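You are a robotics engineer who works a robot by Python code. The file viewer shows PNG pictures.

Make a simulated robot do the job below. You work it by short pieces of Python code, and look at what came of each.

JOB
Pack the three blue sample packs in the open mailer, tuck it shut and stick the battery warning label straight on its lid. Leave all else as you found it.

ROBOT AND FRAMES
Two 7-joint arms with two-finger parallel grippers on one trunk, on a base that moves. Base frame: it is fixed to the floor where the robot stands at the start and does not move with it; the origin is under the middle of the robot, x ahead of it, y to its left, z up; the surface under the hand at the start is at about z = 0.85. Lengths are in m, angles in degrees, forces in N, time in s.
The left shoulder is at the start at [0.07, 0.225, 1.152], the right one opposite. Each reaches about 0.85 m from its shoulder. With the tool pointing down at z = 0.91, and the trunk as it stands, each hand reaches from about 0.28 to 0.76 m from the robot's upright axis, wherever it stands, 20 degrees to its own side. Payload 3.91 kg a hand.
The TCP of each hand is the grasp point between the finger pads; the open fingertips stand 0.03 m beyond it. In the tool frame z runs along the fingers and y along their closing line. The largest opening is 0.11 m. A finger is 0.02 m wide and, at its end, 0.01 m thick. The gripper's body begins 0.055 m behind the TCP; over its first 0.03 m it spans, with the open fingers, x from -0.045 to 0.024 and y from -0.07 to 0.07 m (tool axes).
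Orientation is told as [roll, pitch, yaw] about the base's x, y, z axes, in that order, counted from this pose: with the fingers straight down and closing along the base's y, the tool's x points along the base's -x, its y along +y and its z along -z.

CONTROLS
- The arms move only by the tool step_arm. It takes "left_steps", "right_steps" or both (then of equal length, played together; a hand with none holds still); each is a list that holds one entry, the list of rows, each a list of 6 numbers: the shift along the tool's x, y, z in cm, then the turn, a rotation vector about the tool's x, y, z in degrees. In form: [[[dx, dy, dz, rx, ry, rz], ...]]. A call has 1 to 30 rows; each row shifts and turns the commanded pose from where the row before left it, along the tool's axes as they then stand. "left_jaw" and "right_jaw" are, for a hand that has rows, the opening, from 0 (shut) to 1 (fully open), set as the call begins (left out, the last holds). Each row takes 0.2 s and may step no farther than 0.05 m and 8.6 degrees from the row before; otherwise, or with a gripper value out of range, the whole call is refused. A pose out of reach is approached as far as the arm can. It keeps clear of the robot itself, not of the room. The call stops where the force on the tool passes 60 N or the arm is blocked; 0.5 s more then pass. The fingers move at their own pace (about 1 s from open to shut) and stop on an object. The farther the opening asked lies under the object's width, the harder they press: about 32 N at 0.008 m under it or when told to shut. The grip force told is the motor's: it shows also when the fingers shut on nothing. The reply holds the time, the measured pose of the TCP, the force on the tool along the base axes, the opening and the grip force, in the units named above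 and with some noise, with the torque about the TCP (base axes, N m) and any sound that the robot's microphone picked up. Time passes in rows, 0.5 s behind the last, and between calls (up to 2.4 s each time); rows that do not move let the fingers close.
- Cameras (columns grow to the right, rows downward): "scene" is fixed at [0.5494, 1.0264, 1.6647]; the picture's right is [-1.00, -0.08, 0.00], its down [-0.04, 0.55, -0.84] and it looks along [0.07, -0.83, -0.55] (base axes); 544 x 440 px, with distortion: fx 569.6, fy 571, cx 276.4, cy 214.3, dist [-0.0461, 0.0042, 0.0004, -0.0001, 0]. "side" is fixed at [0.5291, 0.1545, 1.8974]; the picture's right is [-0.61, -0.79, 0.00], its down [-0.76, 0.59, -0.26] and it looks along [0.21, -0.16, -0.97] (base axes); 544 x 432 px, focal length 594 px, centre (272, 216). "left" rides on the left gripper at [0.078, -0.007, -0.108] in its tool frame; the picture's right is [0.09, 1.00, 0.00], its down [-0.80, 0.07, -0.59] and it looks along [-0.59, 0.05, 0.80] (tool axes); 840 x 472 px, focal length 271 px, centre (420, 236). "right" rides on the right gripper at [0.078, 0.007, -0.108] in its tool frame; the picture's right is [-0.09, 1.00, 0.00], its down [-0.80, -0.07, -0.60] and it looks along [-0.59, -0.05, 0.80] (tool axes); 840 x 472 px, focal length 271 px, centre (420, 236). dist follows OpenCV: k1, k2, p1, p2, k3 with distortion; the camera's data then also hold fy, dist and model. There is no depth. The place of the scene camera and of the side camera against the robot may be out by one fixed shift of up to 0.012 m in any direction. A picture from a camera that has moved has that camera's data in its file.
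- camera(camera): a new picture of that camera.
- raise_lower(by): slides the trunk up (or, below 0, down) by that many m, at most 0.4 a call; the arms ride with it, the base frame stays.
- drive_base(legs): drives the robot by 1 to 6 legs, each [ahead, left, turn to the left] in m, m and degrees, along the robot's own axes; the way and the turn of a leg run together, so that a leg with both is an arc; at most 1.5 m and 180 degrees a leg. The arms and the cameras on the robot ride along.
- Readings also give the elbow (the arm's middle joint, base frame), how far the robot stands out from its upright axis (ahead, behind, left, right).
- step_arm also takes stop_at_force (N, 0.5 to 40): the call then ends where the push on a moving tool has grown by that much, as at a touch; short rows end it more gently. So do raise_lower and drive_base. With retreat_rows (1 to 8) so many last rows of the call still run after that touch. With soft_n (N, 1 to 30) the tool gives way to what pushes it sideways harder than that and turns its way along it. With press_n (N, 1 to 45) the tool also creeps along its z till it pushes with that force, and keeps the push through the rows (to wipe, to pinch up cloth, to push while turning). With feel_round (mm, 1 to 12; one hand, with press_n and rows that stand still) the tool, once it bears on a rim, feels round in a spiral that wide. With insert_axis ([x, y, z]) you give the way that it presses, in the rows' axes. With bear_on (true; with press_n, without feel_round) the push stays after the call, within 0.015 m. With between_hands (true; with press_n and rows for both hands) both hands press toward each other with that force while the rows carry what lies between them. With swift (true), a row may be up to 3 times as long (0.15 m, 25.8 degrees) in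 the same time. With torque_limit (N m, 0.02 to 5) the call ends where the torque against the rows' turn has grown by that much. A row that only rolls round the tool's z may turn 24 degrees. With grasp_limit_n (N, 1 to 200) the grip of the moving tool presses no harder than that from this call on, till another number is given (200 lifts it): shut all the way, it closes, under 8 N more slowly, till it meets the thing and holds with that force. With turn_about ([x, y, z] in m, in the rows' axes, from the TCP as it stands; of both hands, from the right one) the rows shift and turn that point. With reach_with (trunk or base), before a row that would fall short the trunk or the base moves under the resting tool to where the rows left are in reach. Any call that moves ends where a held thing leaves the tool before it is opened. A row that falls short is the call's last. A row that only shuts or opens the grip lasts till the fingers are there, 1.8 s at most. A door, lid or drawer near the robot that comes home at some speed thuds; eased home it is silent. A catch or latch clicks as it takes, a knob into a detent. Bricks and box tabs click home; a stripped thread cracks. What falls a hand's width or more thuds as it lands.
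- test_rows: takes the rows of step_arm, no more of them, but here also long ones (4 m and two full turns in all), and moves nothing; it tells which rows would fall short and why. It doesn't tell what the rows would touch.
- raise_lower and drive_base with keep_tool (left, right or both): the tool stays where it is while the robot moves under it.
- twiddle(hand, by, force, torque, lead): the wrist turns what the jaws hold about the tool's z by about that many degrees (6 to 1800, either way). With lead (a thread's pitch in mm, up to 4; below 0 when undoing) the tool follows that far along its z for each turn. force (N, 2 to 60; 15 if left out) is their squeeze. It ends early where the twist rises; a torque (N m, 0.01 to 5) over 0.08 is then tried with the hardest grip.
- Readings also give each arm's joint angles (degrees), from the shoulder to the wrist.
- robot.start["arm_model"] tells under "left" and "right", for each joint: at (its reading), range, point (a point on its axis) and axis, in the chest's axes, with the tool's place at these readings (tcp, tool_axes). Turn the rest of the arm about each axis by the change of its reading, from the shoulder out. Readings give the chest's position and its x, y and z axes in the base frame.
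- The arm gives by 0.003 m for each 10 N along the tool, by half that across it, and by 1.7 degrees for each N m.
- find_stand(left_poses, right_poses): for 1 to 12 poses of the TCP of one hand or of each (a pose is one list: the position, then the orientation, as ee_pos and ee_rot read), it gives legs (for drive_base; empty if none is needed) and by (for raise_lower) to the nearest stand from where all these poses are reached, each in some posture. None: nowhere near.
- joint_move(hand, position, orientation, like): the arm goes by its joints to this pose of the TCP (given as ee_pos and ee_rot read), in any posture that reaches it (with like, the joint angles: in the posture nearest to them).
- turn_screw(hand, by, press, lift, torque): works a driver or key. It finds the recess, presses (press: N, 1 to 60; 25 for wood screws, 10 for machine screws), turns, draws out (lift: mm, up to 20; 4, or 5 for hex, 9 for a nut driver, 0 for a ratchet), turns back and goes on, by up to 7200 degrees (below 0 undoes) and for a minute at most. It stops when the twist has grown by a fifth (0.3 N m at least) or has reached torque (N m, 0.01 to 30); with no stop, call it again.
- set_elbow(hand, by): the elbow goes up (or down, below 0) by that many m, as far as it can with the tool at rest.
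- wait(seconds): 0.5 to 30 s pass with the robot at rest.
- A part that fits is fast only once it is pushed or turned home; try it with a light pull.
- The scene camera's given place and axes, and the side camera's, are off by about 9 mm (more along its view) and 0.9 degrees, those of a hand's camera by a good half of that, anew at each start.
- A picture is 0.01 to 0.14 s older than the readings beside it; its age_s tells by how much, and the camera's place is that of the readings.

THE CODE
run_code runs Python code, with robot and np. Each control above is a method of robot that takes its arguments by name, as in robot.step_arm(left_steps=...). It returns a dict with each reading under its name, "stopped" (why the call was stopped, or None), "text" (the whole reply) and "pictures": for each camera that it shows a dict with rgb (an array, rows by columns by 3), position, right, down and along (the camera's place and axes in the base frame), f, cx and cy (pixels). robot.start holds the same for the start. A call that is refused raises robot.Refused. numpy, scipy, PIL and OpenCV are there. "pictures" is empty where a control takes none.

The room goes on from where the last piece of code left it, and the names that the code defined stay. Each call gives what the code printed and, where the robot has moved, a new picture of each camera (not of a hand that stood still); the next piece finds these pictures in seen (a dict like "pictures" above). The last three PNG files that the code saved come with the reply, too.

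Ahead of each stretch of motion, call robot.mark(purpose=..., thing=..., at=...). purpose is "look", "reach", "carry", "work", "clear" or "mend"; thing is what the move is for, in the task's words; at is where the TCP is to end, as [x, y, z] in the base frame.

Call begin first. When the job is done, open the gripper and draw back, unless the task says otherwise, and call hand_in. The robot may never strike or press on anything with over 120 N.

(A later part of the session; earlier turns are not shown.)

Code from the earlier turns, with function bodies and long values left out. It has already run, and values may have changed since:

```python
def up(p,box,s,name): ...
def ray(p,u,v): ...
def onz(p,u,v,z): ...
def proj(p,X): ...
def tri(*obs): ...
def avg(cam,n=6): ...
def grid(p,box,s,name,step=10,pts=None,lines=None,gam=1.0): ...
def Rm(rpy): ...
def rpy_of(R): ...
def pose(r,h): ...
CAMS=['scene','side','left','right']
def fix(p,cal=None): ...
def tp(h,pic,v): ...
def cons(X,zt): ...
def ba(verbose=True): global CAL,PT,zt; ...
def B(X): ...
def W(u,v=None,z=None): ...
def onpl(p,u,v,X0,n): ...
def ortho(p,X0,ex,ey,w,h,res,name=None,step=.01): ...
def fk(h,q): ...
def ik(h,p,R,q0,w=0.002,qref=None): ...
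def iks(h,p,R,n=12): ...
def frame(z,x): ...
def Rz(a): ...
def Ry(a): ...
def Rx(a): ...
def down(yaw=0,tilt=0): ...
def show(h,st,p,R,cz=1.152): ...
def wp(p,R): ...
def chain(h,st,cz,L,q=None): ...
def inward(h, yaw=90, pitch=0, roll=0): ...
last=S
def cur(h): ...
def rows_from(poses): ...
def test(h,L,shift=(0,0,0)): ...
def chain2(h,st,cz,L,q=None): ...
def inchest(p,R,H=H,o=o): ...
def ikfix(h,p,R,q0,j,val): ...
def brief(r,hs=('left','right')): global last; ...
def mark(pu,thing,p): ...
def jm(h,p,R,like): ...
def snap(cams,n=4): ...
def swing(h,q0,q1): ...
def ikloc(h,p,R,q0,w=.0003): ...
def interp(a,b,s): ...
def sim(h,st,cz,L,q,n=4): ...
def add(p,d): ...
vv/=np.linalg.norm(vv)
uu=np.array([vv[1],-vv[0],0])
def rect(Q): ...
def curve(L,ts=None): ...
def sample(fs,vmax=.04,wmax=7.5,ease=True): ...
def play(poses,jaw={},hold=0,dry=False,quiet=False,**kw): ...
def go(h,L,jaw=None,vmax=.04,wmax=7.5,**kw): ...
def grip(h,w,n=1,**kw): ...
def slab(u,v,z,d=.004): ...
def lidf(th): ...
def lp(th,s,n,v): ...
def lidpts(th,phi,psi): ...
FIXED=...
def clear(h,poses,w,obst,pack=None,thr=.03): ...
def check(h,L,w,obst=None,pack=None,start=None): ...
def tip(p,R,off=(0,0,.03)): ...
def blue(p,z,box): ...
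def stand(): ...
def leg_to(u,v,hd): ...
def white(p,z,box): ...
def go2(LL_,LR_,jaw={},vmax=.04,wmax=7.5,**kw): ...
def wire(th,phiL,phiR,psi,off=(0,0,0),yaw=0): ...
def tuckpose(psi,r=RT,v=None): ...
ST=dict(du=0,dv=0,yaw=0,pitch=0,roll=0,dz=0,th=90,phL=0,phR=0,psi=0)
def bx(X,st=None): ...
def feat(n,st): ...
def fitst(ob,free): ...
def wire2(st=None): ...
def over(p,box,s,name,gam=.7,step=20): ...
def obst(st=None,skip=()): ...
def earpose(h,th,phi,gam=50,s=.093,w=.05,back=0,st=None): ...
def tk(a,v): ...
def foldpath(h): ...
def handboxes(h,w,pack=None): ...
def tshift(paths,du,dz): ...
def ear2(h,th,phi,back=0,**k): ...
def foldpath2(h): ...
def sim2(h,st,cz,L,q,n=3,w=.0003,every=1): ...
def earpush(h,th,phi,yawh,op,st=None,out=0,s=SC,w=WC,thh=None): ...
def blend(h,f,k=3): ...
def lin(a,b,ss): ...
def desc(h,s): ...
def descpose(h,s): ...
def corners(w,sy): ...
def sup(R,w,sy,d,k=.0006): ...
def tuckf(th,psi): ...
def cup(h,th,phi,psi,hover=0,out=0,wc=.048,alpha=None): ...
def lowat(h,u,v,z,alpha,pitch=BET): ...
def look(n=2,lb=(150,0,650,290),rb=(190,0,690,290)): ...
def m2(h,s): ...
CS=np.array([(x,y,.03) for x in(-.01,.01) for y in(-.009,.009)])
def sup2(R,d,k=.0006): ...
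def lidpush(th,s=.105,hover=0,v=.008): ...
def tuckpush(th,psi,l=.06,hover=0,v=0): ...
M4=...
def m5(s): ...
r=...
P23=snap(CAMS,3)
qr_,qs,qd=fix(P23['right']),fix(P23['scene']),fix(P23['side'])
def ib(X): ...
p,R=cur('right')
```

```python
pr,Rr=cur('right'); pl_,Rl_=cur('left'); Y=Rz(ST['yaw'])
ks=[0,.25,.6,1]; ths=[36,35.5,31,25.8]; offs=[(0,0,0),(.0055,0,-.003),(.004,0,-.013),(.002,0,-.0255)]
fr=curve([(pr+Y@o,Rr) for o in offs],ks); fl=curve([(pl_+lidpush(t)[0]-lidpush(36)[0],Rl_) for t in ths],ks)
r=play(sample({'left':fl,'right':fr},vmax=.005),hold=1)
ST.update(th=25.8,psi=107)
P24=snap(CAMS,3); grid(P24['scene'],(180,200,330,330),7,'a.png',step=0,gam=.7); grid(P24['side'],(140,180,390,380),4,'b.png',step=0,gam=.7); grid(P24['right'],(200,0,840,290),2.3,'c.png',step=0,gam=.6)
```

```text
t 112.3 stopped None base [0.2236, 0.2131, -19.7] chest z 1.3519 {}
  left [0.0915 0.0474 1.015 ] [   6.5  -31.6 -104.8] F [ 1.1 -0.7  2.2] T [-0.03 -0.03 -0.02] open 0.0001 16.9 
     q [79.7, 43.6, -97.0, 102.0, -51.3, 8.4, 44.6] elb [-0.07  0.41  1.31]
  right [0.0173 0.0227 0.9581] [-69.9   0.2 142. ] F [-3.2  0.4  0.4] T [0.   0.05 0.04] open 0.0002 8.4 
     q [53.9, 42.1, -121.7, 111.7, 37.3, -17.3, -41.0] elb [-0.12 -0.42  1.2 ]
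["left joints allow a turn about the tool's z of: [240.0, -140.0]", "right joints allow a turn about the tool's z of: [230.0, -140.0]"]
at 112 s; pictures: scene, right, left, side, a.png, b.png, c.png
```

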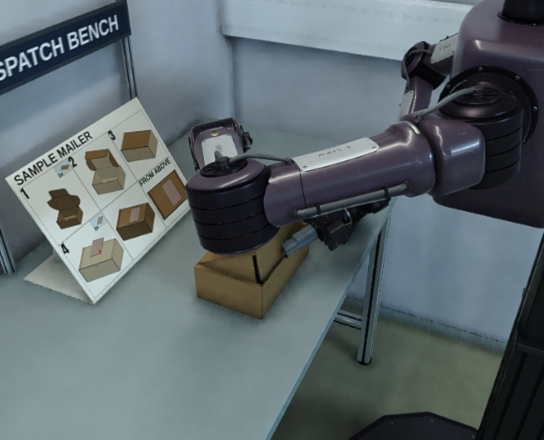

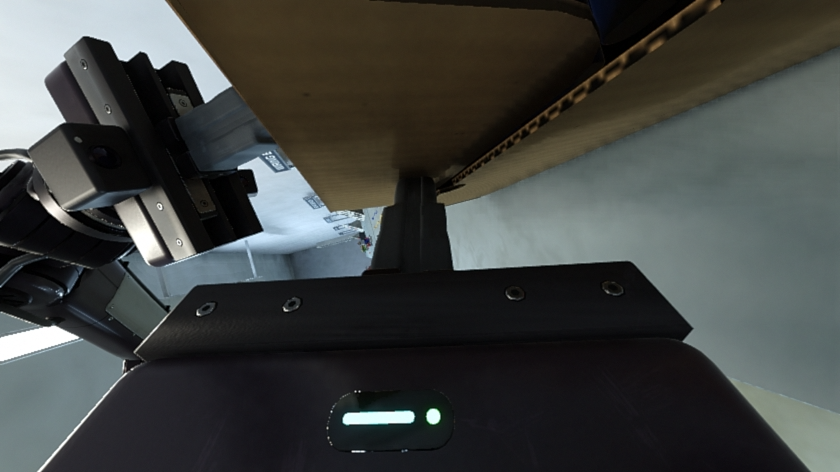

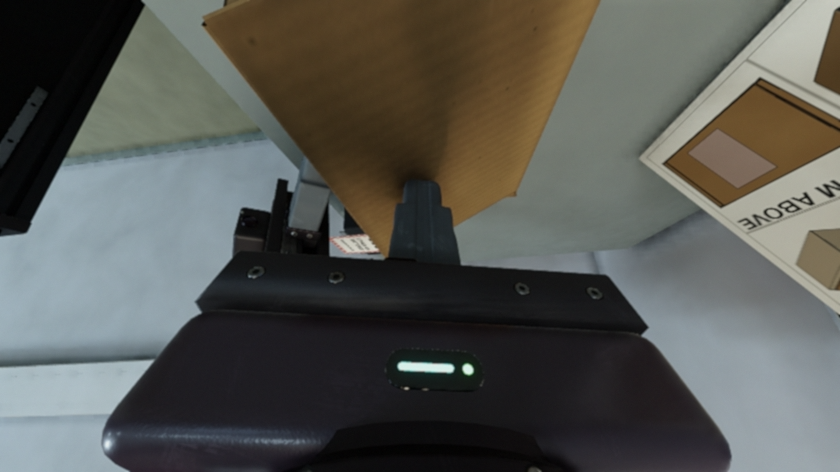

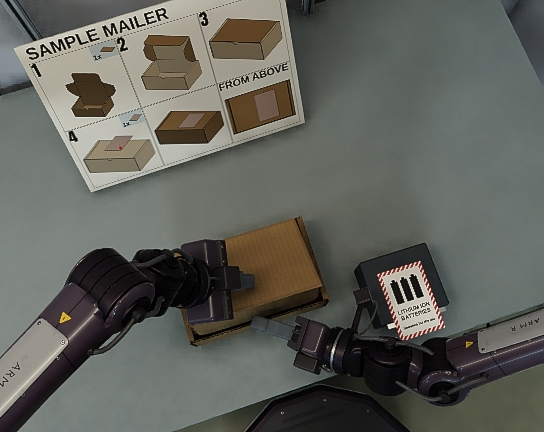

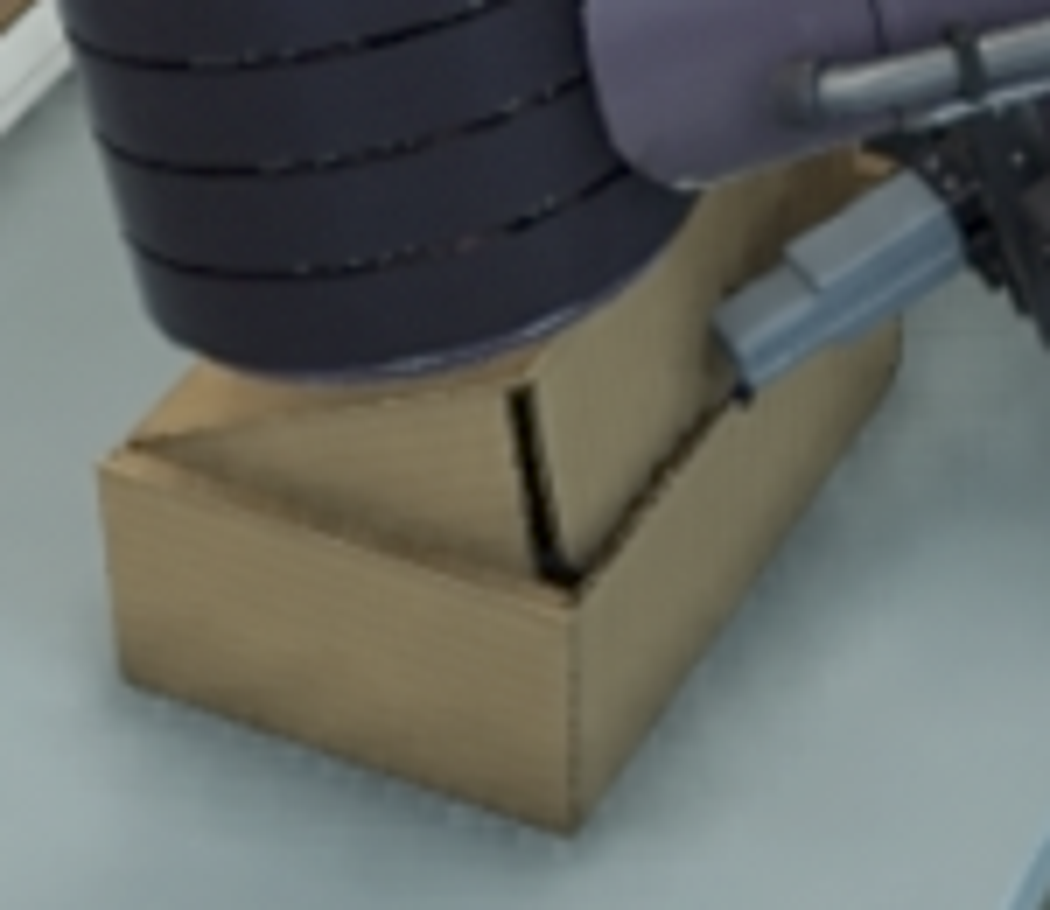

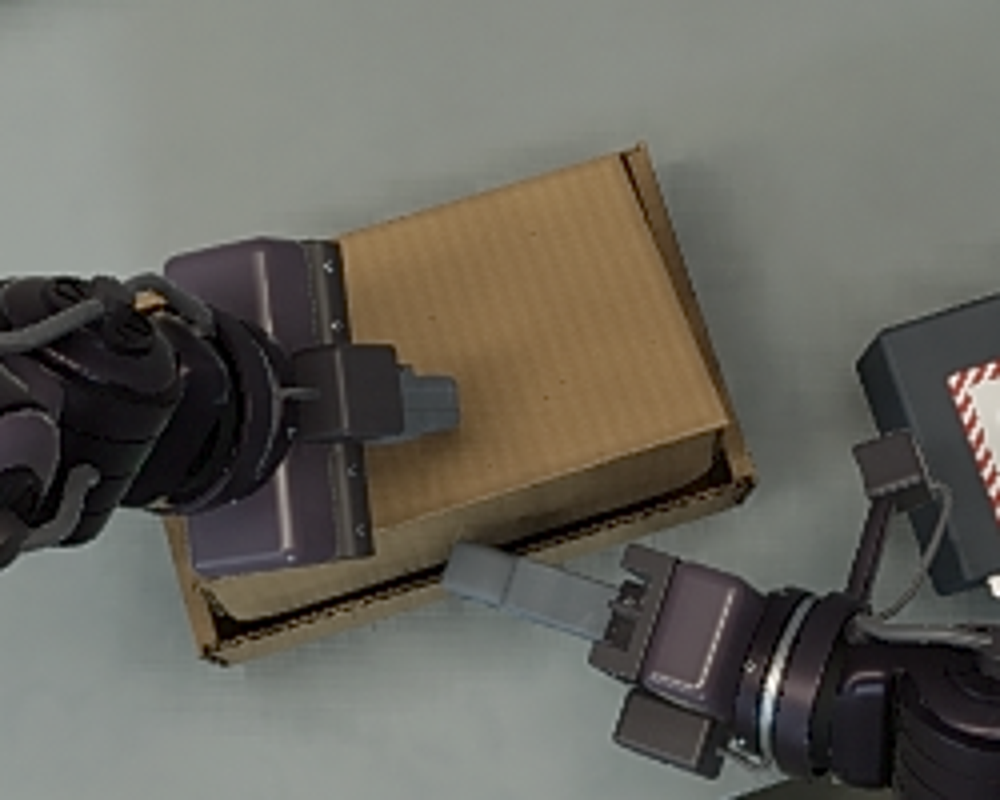

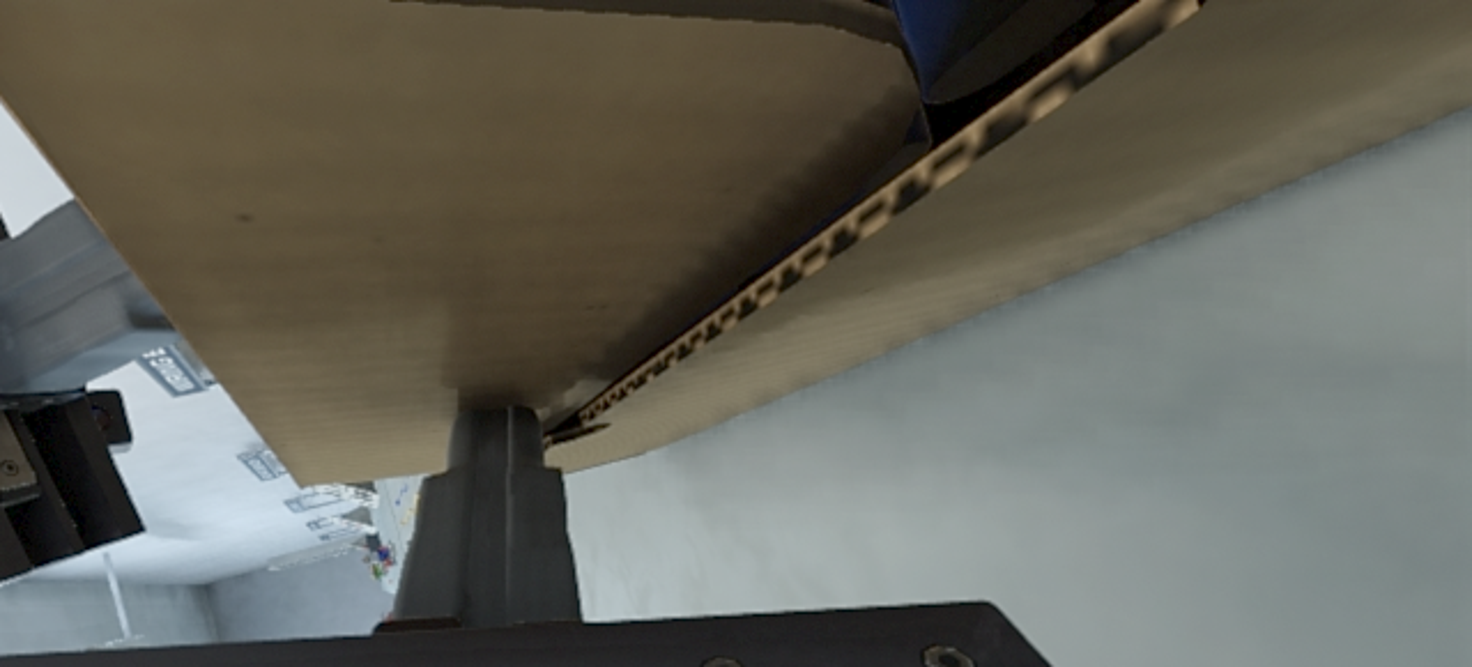

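```python
LABF=np.array([-.070,-.2088,.925]); LYAW=-.9
def labgrip(yaw,depth=.014,back=0,dv=0):
    R=Rz(LYAW)@inward('right',yaw,0,270); return tip(LABF+[depth,dv,0],R,(0,0,.03+back))
for yaw in (25,35,45,55):
    G=labgrip(yaw); T=Ry(8); Pl=(bx([.016,-.02,.95])+T@(G[0]-LABF),T@G[1])
    L=[(cur('right')[0]+[-.03,-.01,.005],cur('right')[1]),((-.12,-.13,.97),interp(cur('right'),G,.5)[1]),labgrip(yaw,back=.045),G,(G[0]+[-.03,0,.01],G[1]),(G[0]+[-.06,0,.05],G[1]),(Pl[0]+[-.02,-.05,.04],G[1]),Pl,(Pl[0]+[-.05,0,0],Pl[1])]
    print(yaw,tshift({'right':L},0,0))
    if yaw==45: sim('right',stand(),1.352,L,last['right_joint angles'])
```

```text
25 every row is in reach
35 every row is in reach
45 every row is in reach
right [-0.013  0.013  0.963] [  52.   45. -123.  115.   41.  -17.  -45.] err 0.0000 elb [-0.13 -0.43  1.2 ] j5 [-0.16 -0.19  1.04]
right [-0.12 -0.13  0.97] [  39.   66. -136.  119.   62.   15.  -56.] err 0.0000 elb [-0.23 -0.5   1.24] j5 [-0.3  -0.31  1.03]
right [-0.11  -0.261  0.925] [  16.   65. -115.   88.   82.   34.  -27.] err 0.0001 elb [-0.27 -0.49  1.21] j5 [-0.32 -0.41  0.94]
right [-0.078 -0.23   0.925] [  19.   64. -113.   91.   75.   31.  -31.] err 0.0000 elb [-0.26 -0.49  1.21] j5 [-0.29 -0.38  0.94]
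right [-0.108 -0.23   0.935] [  16.   66. -114.   95.   76.   33.  -34.] err 0.0000 elb [-0.27 -0.49  1.22] j5 [-0.32 -0.38  0.96]
right [-0.138 -0.23   0.975] [  15.   73. -116.  106.   76.   36.  -40.] err 0.0000 elb [-0.28 -0.51  1.25] j5 [-0.34 -0.38  1.  ]
right [ 0.019 -0.056  0.991] [  32.   53. -106.  108.   52.    8.  -48.] err 0.0000 elb [-0.2  -0.45  1.18] j5 [-0.18 -0.24  1.  ]
right [ 0.039 -0.006  0.951] [  31.   43. -103.  101.   46.    1.  -43.] err 0.0000 elb [-0.18 -0.42  1.15] j5 [-0.15 -0.19  0.98]
right [-0.011 -0.006  0.951] [  27.   44. -106.  105.   51.    2.  -49.] err 0.0000 elb [-0.2  -0.42  1.15] j5 [-0.2  -0.19  0.98]
55 every row is in reach
at 112 s; pictures: scene, side
```

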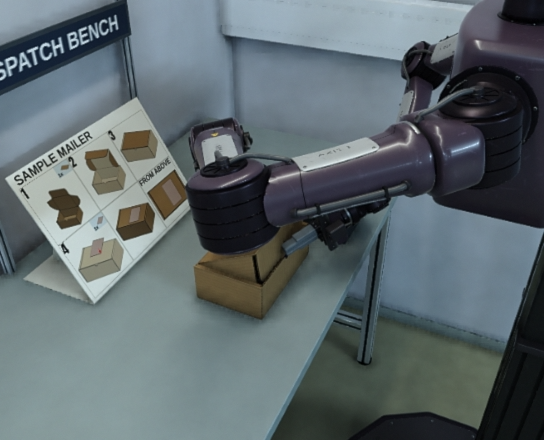

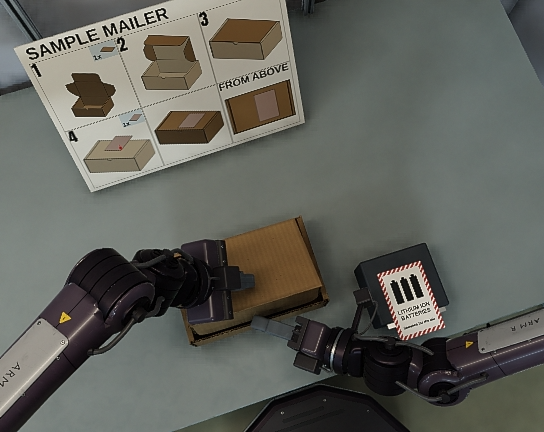

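```python
pr,Rr=cur('right'); pl_,Rl_=cur('left'); e0=pl_-lidpush(25.8)[0]
fr=curve([(pr,Rr),(pr+[-.014,-.003,.002],Rr),(pr+[-.075,-.05,.012],Rz(-6)@Rr)],[0,.3,1])
fl=lambda s:(lidpush(np.interp(s,[0,.25,1],[25.8,25.3,3]))[0]+e0,Rl_)
mark('work','lid of the mailer',lidpush(0)[0])
r=play(sample({'left':fl,'right':fr},vmax=.011))
p,R=cur('left')
if abs(r['left_contact_force'][2])<12:
    r=play({'left':lin((p,R),(p+[0,0,-.013],R),np.linspace(0,1,8))},stop_at_force=9)
print(lidpush(0)[0]+e0)
ST.update(th=0,psi=90)
P25=snap(CAMS,3); grid(P25['scene'],(180,200,330,330),7,'a.png',step=0,gam=.7); grid(P25['side'],(140,180,390,380),4,'b.png',step=0,gam=.7); grid(P25['right'],(200,0,840,290),2.3,'c.png',step=0,gam=.6)
```

```text
t 114.9 stopped None base [0.2236, 0.2131, -19.7] chest z 1.352 {}
  left [0.0808 0.0483 0.9746] [   6.2  -31.5 -104.7] F [-1.2  0.9  2. ] T [-0.01  0.07  0.03] open 0.0001 17.3 
     q [75.2, 43.0, -99.0, 100.4, -47.5, 5.7, 41.6] elb [-0.07  0.41  1.29]
  right [-0.0567 -0.0275  0.9703] [-70.1   0.3 136.1] F [ 0.4  0.8 -0.6] T [-0.01  0.02  0.  ] open 0.0002 8.0 
     q [40.3, 52.7, -121.9, 123.1, 49.8, -14.7, -58.3] elb [-0.19 -0.46  1.19]
["left joints allow a turn about the tool's z of: [230.0, -140.0]", "right joints allow a turn about the tool's z of: [240.0, -120.0]"]
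t 116.6 stopped None base [0.2236, 0.2131, -19.7] chest z 1.3509 {}
  left [0.0788 0.0487 0.9628] [   6.4  -31.7 -104.8] F [-0.7  1.1  6.7] T [-0.02  0.08  0.  ] open 0.0001 16.2 
     q [74.0, 42.4, -99.4, 99.0, -46.4, 5.5, 40.3] elb [-0.07  0.41  1.28]
["left joints allow a turn about the tool's z of: [230.0, -140.0]"]
[0.0794 0.0479 0.9694]
at 117 s; pictures: scene, right, left, side, a.png, b.png, c.png
```

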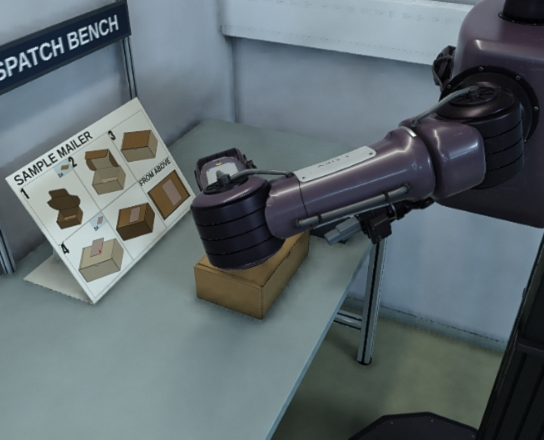

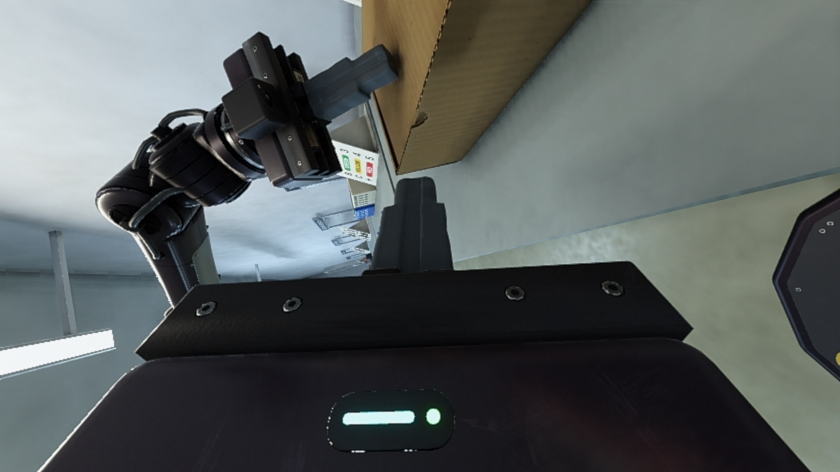

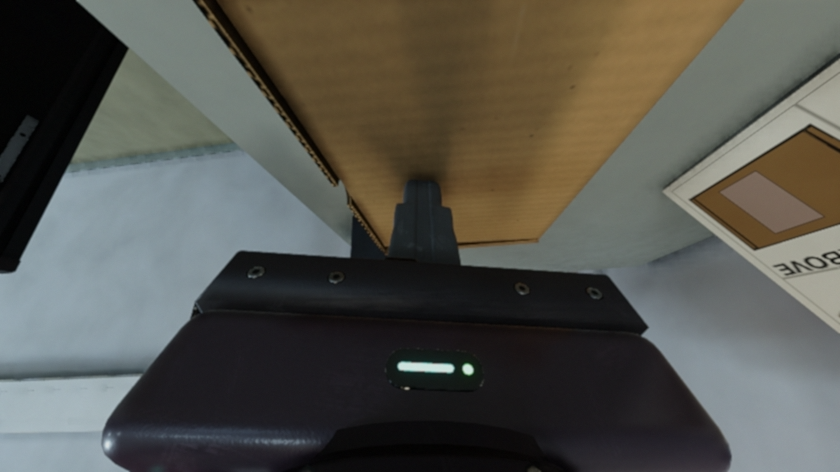

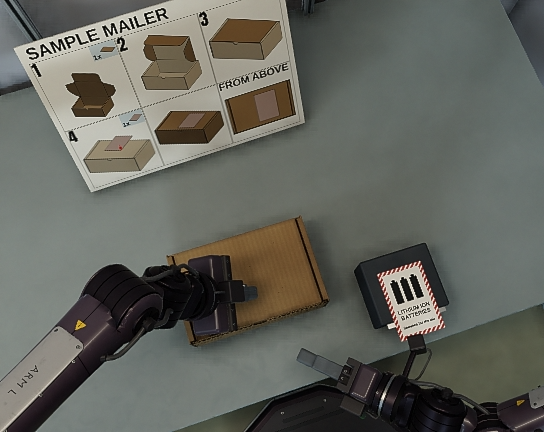

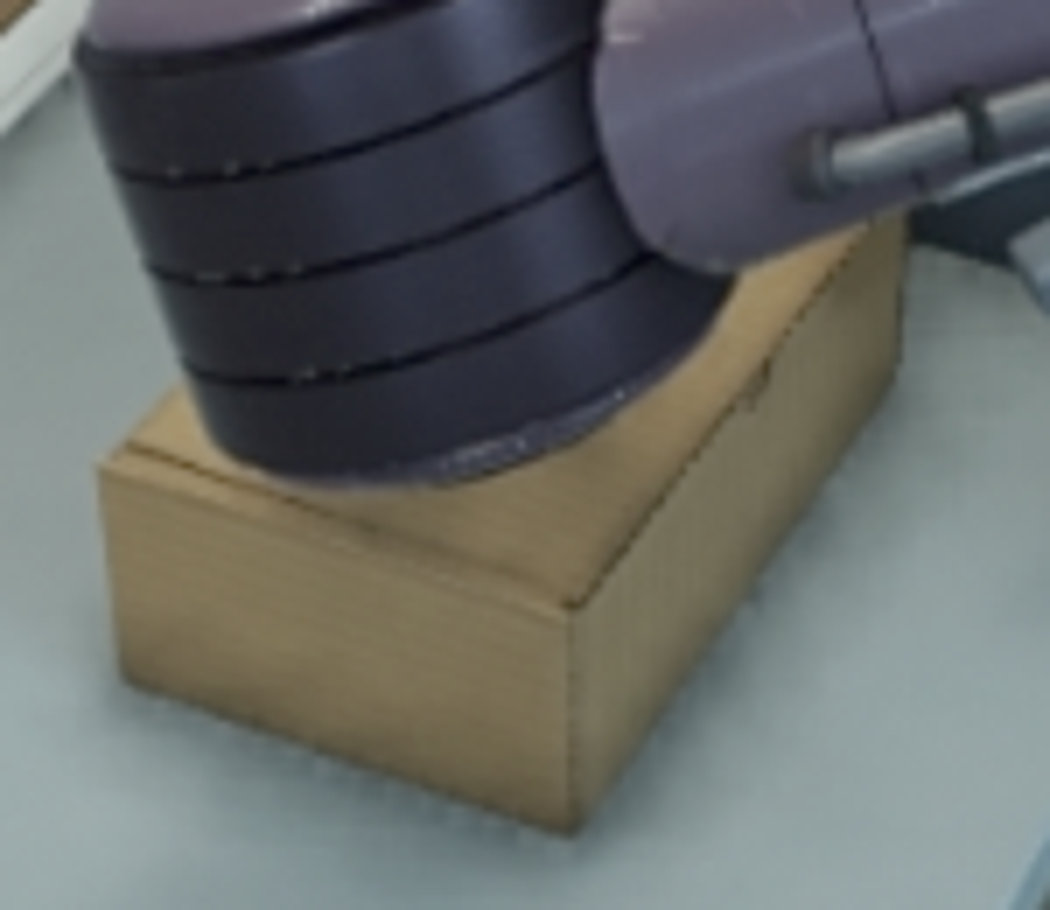

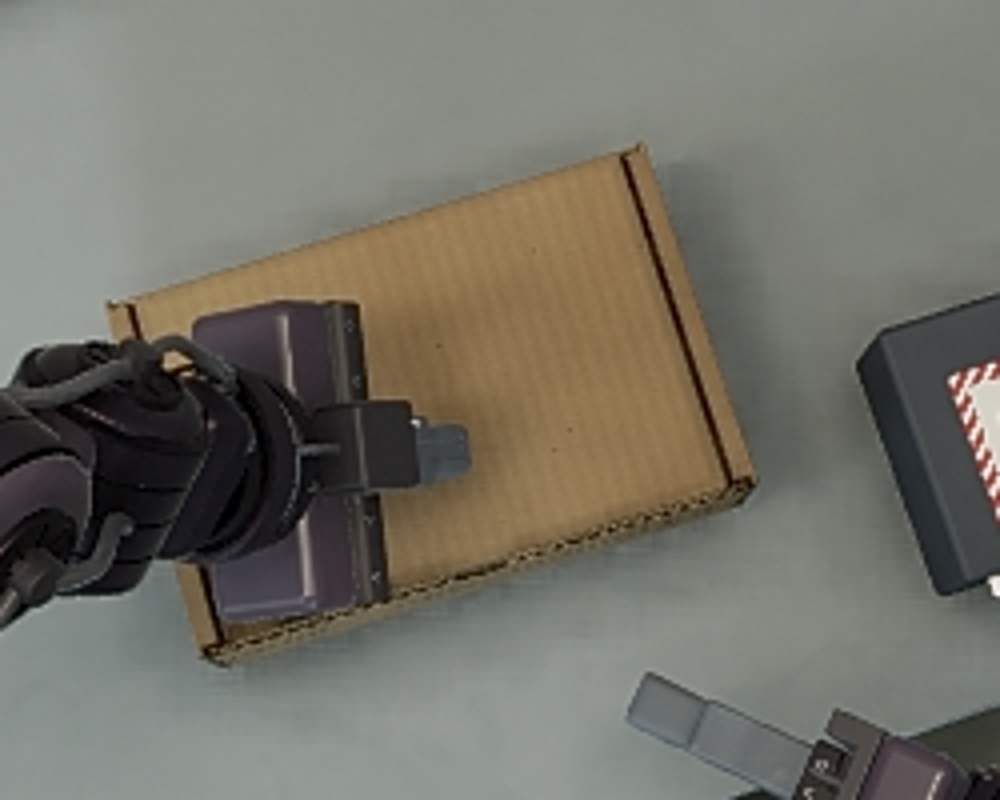

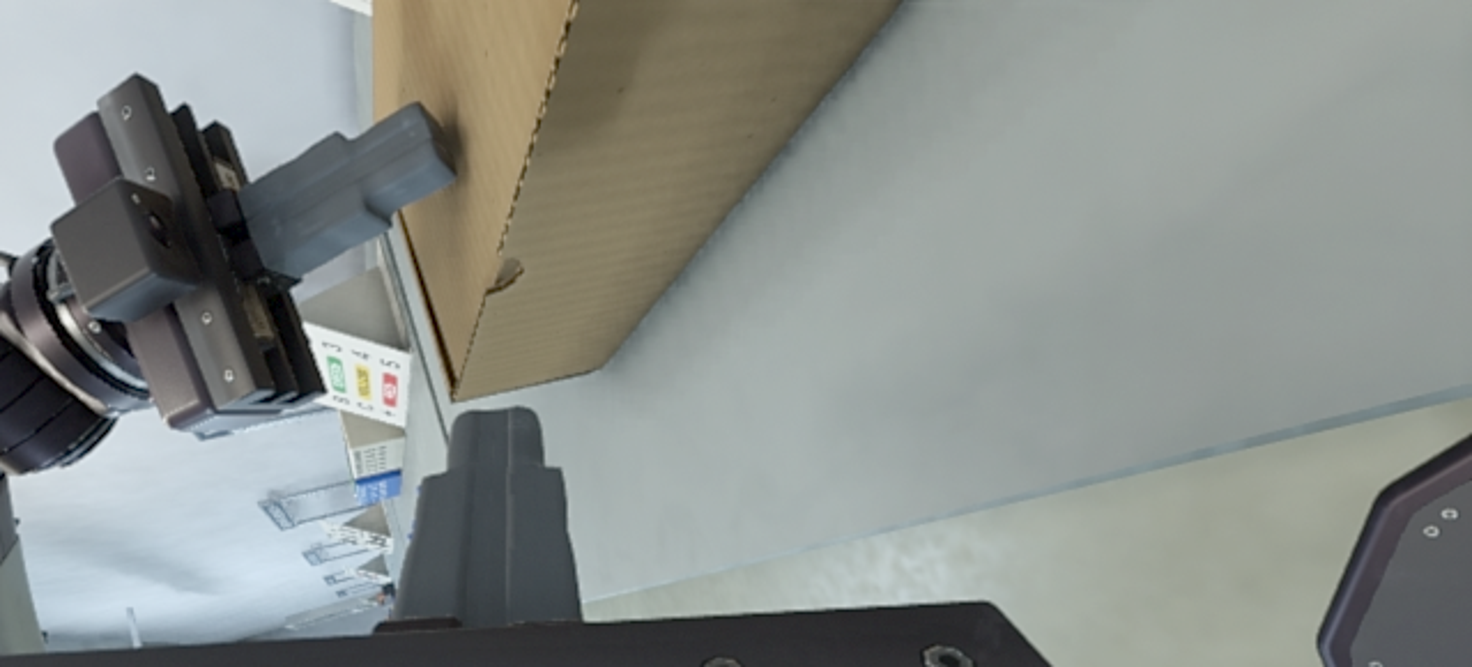

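```python
LY=35
FIXED['label']=slab((-.0705,.046),(-.25,-.17),(.9245,.9255)); FIXED['disp']=slab((-.043,.073),(-.271,-.15),(.85,.923),.006)
G=labgrip(LY); PG=labgrip(LY,back=.042)
Lr=[((-.105,-.16,.962),interp(cur('right'),G,.7)[1]),PG]
check('right',Lr,.03,obst())
p,R=cur('left'); Lw=[(p+[.002,.002,.02],R),lidpush(0,s=.055,hover=.055,v=.04)]
mark('reach','battery warning label',G[0])
r=go2(Lw,Lr,{'right':.03},vmax=.03,hold=1)
print(cur('right')[0]-PG[0])
P26=snap(CAMS,3); over(P26['left'],(120,0,720,290),2.3,'a.png'); over(P26['scene'],(180,180,400,330),5,'b.png'); grid(fix(P26['right']),(300,0,540,280),4.5,'c.png',gam=.6,pts=[PT[k] for k in('lab_fl','lab_fr','lab_bl','lab_br')])
```

```text
{'label': (0.0108, 'tip+', 33)}
9 rows: every row is in reach
t 120.0 stopped None base [0.2236, 0.2131, -19.7] chest z 1.3503 {}
  left [0.1329 0.0774 1.0217] [   5.8  -31.  -102.7] F [-0.4  0.3  0.3] T [0.03 0.01 0.02] open 0.0001 17.2 
     q [81.2, 43.4, -96.2, 94.1, -54.2, 13.4, 40.8] elb [-0.07  0.42  1.31]
  right [-0.1153 -0.2512  0.9256] [-89.6  -0.4 124.2] F [-0.1 -0.3 -0.2] T [ 0.02 -0.    0.02] open 0.0302 0.0 
     q [-2.6, 64.5, -94.9, 93.9, 78.1, 31.0, -34.6] elb [-0.31 -0.49  1.21]
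["left joints allow a turn about the tool's z of: [230.0, -140.0]", "right joints allow a turn about the tool's z of: [210.0, -140.0]"]
[ 0.0003 -0.002   0.0006]
at 120 s; pictures: scene, right, left, side, a.png, b.png, c.png
```

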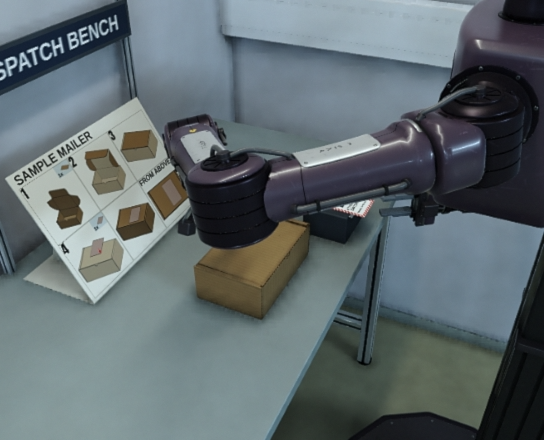

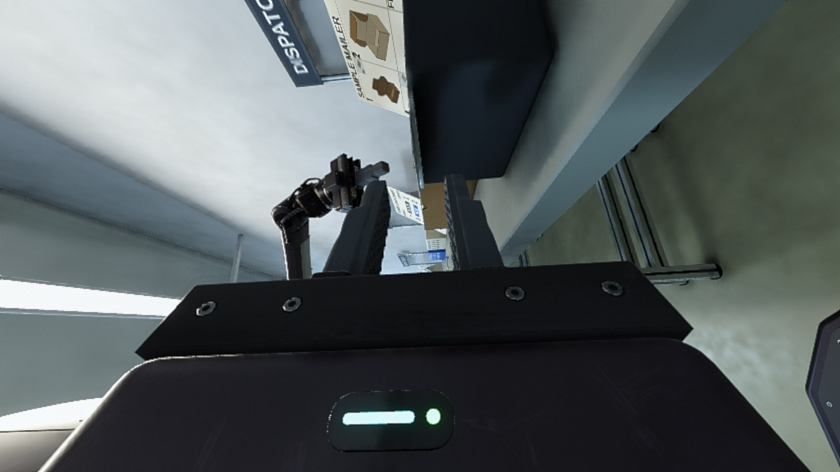

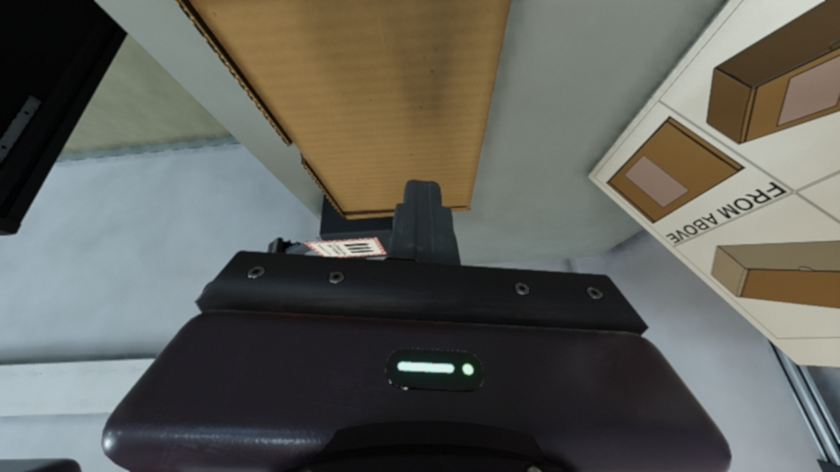

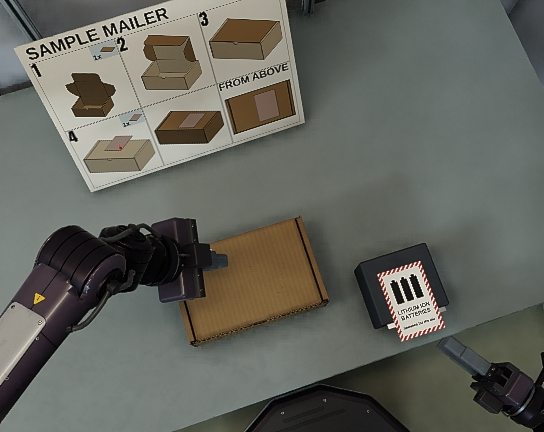

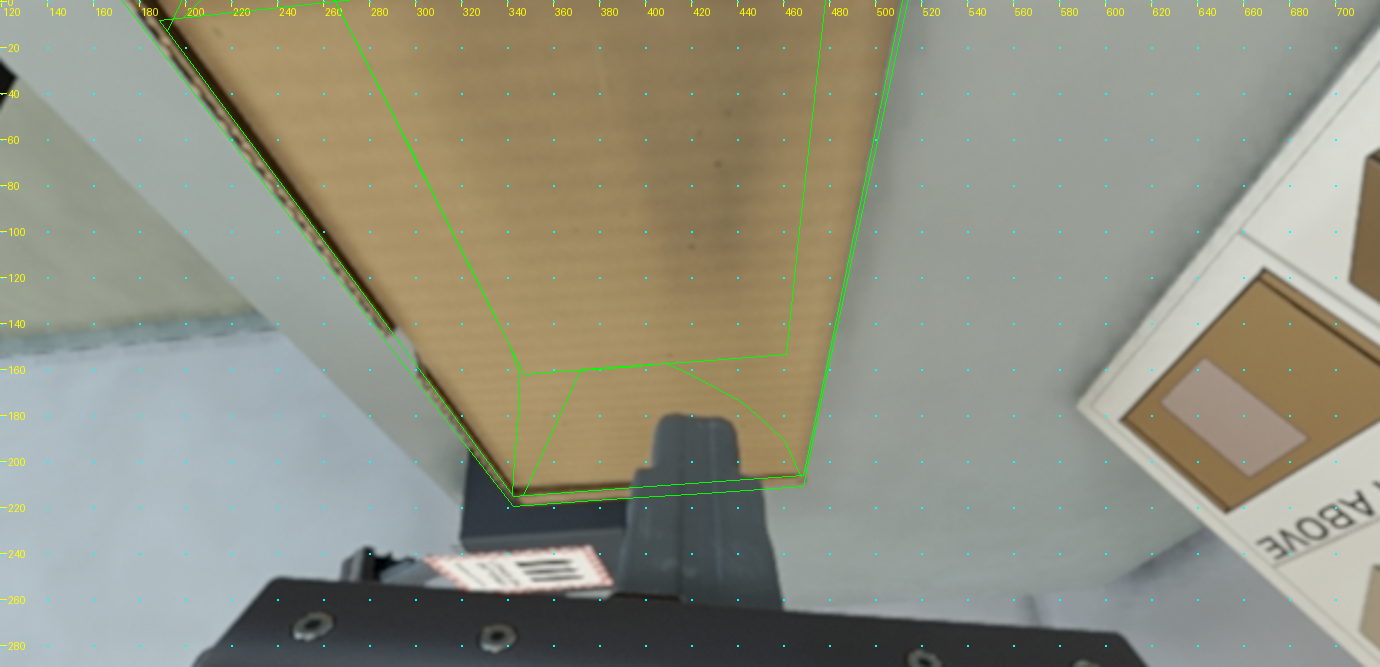

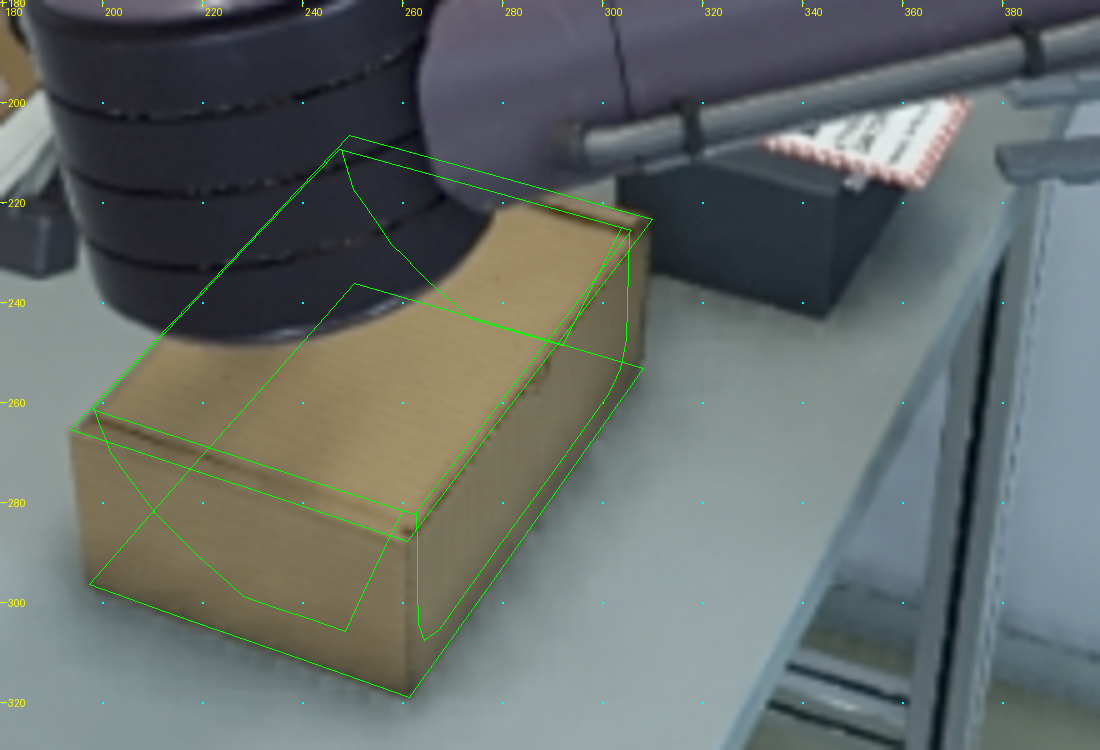

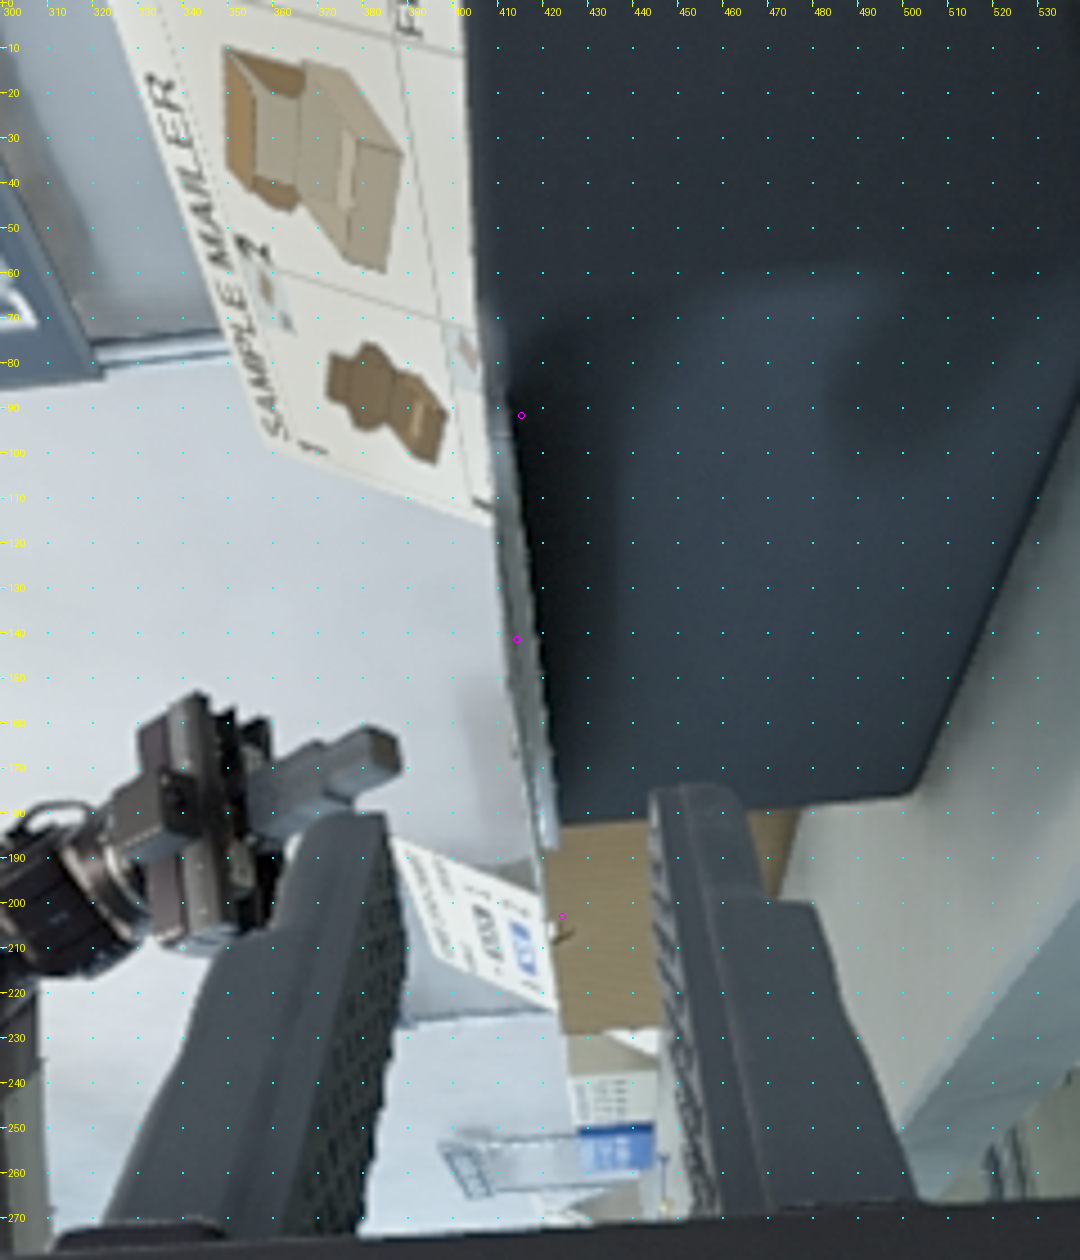

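```python
q=fix(P26['right']); print([B(onpl(q,*a,W(-.07,0,0),uu)) for a in[(411.7,145),(416,175),(419.5,198)]])
LABF[2]=.9265; G=labgrip(LY)
r=go('right',[G],vmax=.02,hold=1); print(cur('right')[0]-G[0])
p,R=cur('right')
r=play({'right':[(p,R),(np.array([p[0],p[1],G[0][2]]),G[1])]},{'right':0},grasp_limit_n=25)
GP=cur('right')
mark('carry','battery warning label',bx([.006,-.034,.955]))
r=go('right',[(GP[0]+[-.012,0,.002],GP[1]),(GP[0]+[-.035,0,.012],GP[1])],vmax=.005,stop_at_force=8)
P27=snap(CAMS,3); grid(P27['scene'],(280,170,420,260),8,'a.png',gam=.7); grid(P27['side'],(340,230,500,390),6,'b.png',gam=.7); grid(P27['right'],(300,0,540,280),4,'c.png',gam=.6,step=20)
```

```text
[array([-0.07  , -0.244 ,  0.9268]), array([-0.07  , -0.2135,  0.927 ]), array([-0.07  , -0.1807,  0.9272])]
t 121.2 stopped None base [0.2236, 0.2131, -19.7] chest z 1.35 {}
  right [-0.0801 -0.2249  0.9264] [-90.    0.1 124.1] F [ 0.9 -0.8  0.1] T [-0.02 -0.01 -0.01] open 0.0302 0.2 
     q [-1.9, 63.2, -89.4, 96.8, 70.1, 29.2, -39.4] elb [-0.31 -0.49  1.2 ]
["right joints allow a turn about the tool's z of: [220.0, -130.0]"]
[ 0.0007  0.0008 -0.0001]
t 122.3 stopped None base [0.2236, 0.2131, -19.7] chest z 1.3499 {}
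  right [-0.0805 -0.2247  0.9259] [-90.3  -0.1 124.1] F [-1.1 -1.7  0.2] T [-0.06  0.03 -0.07] open 0.0004 14.4 
     q [-2.0, 63.0, -89.3, 96.5, 70.3, 29.4, -39.1] elb [-0.31 -0.48  1.2 ]
["right joints allow a turn about the tool's z of: [220.0, -130.0]"]
t 124.8 stopped None base [0.2236, 0.2131, -19.7] chest z 1.3501 {}
  right [-0.1153 -0.2237  0.9386] [-90.4  -0.2 124.1] F [-0.4 -0.4  0.5] T [-0.01  0.01 -0.01] open 0.0005 14.6 
     q [-8.6, 64.9, -87.3, 100.1, 72.4, 32.1, -42.0] elb [-0.32 -0.49  1.21]
["right joints allow a turn about the tool's z of: [220.0, -130.0]"]
at 125 s; pictures: scene, right, side, a.png, b.png, c.png
```

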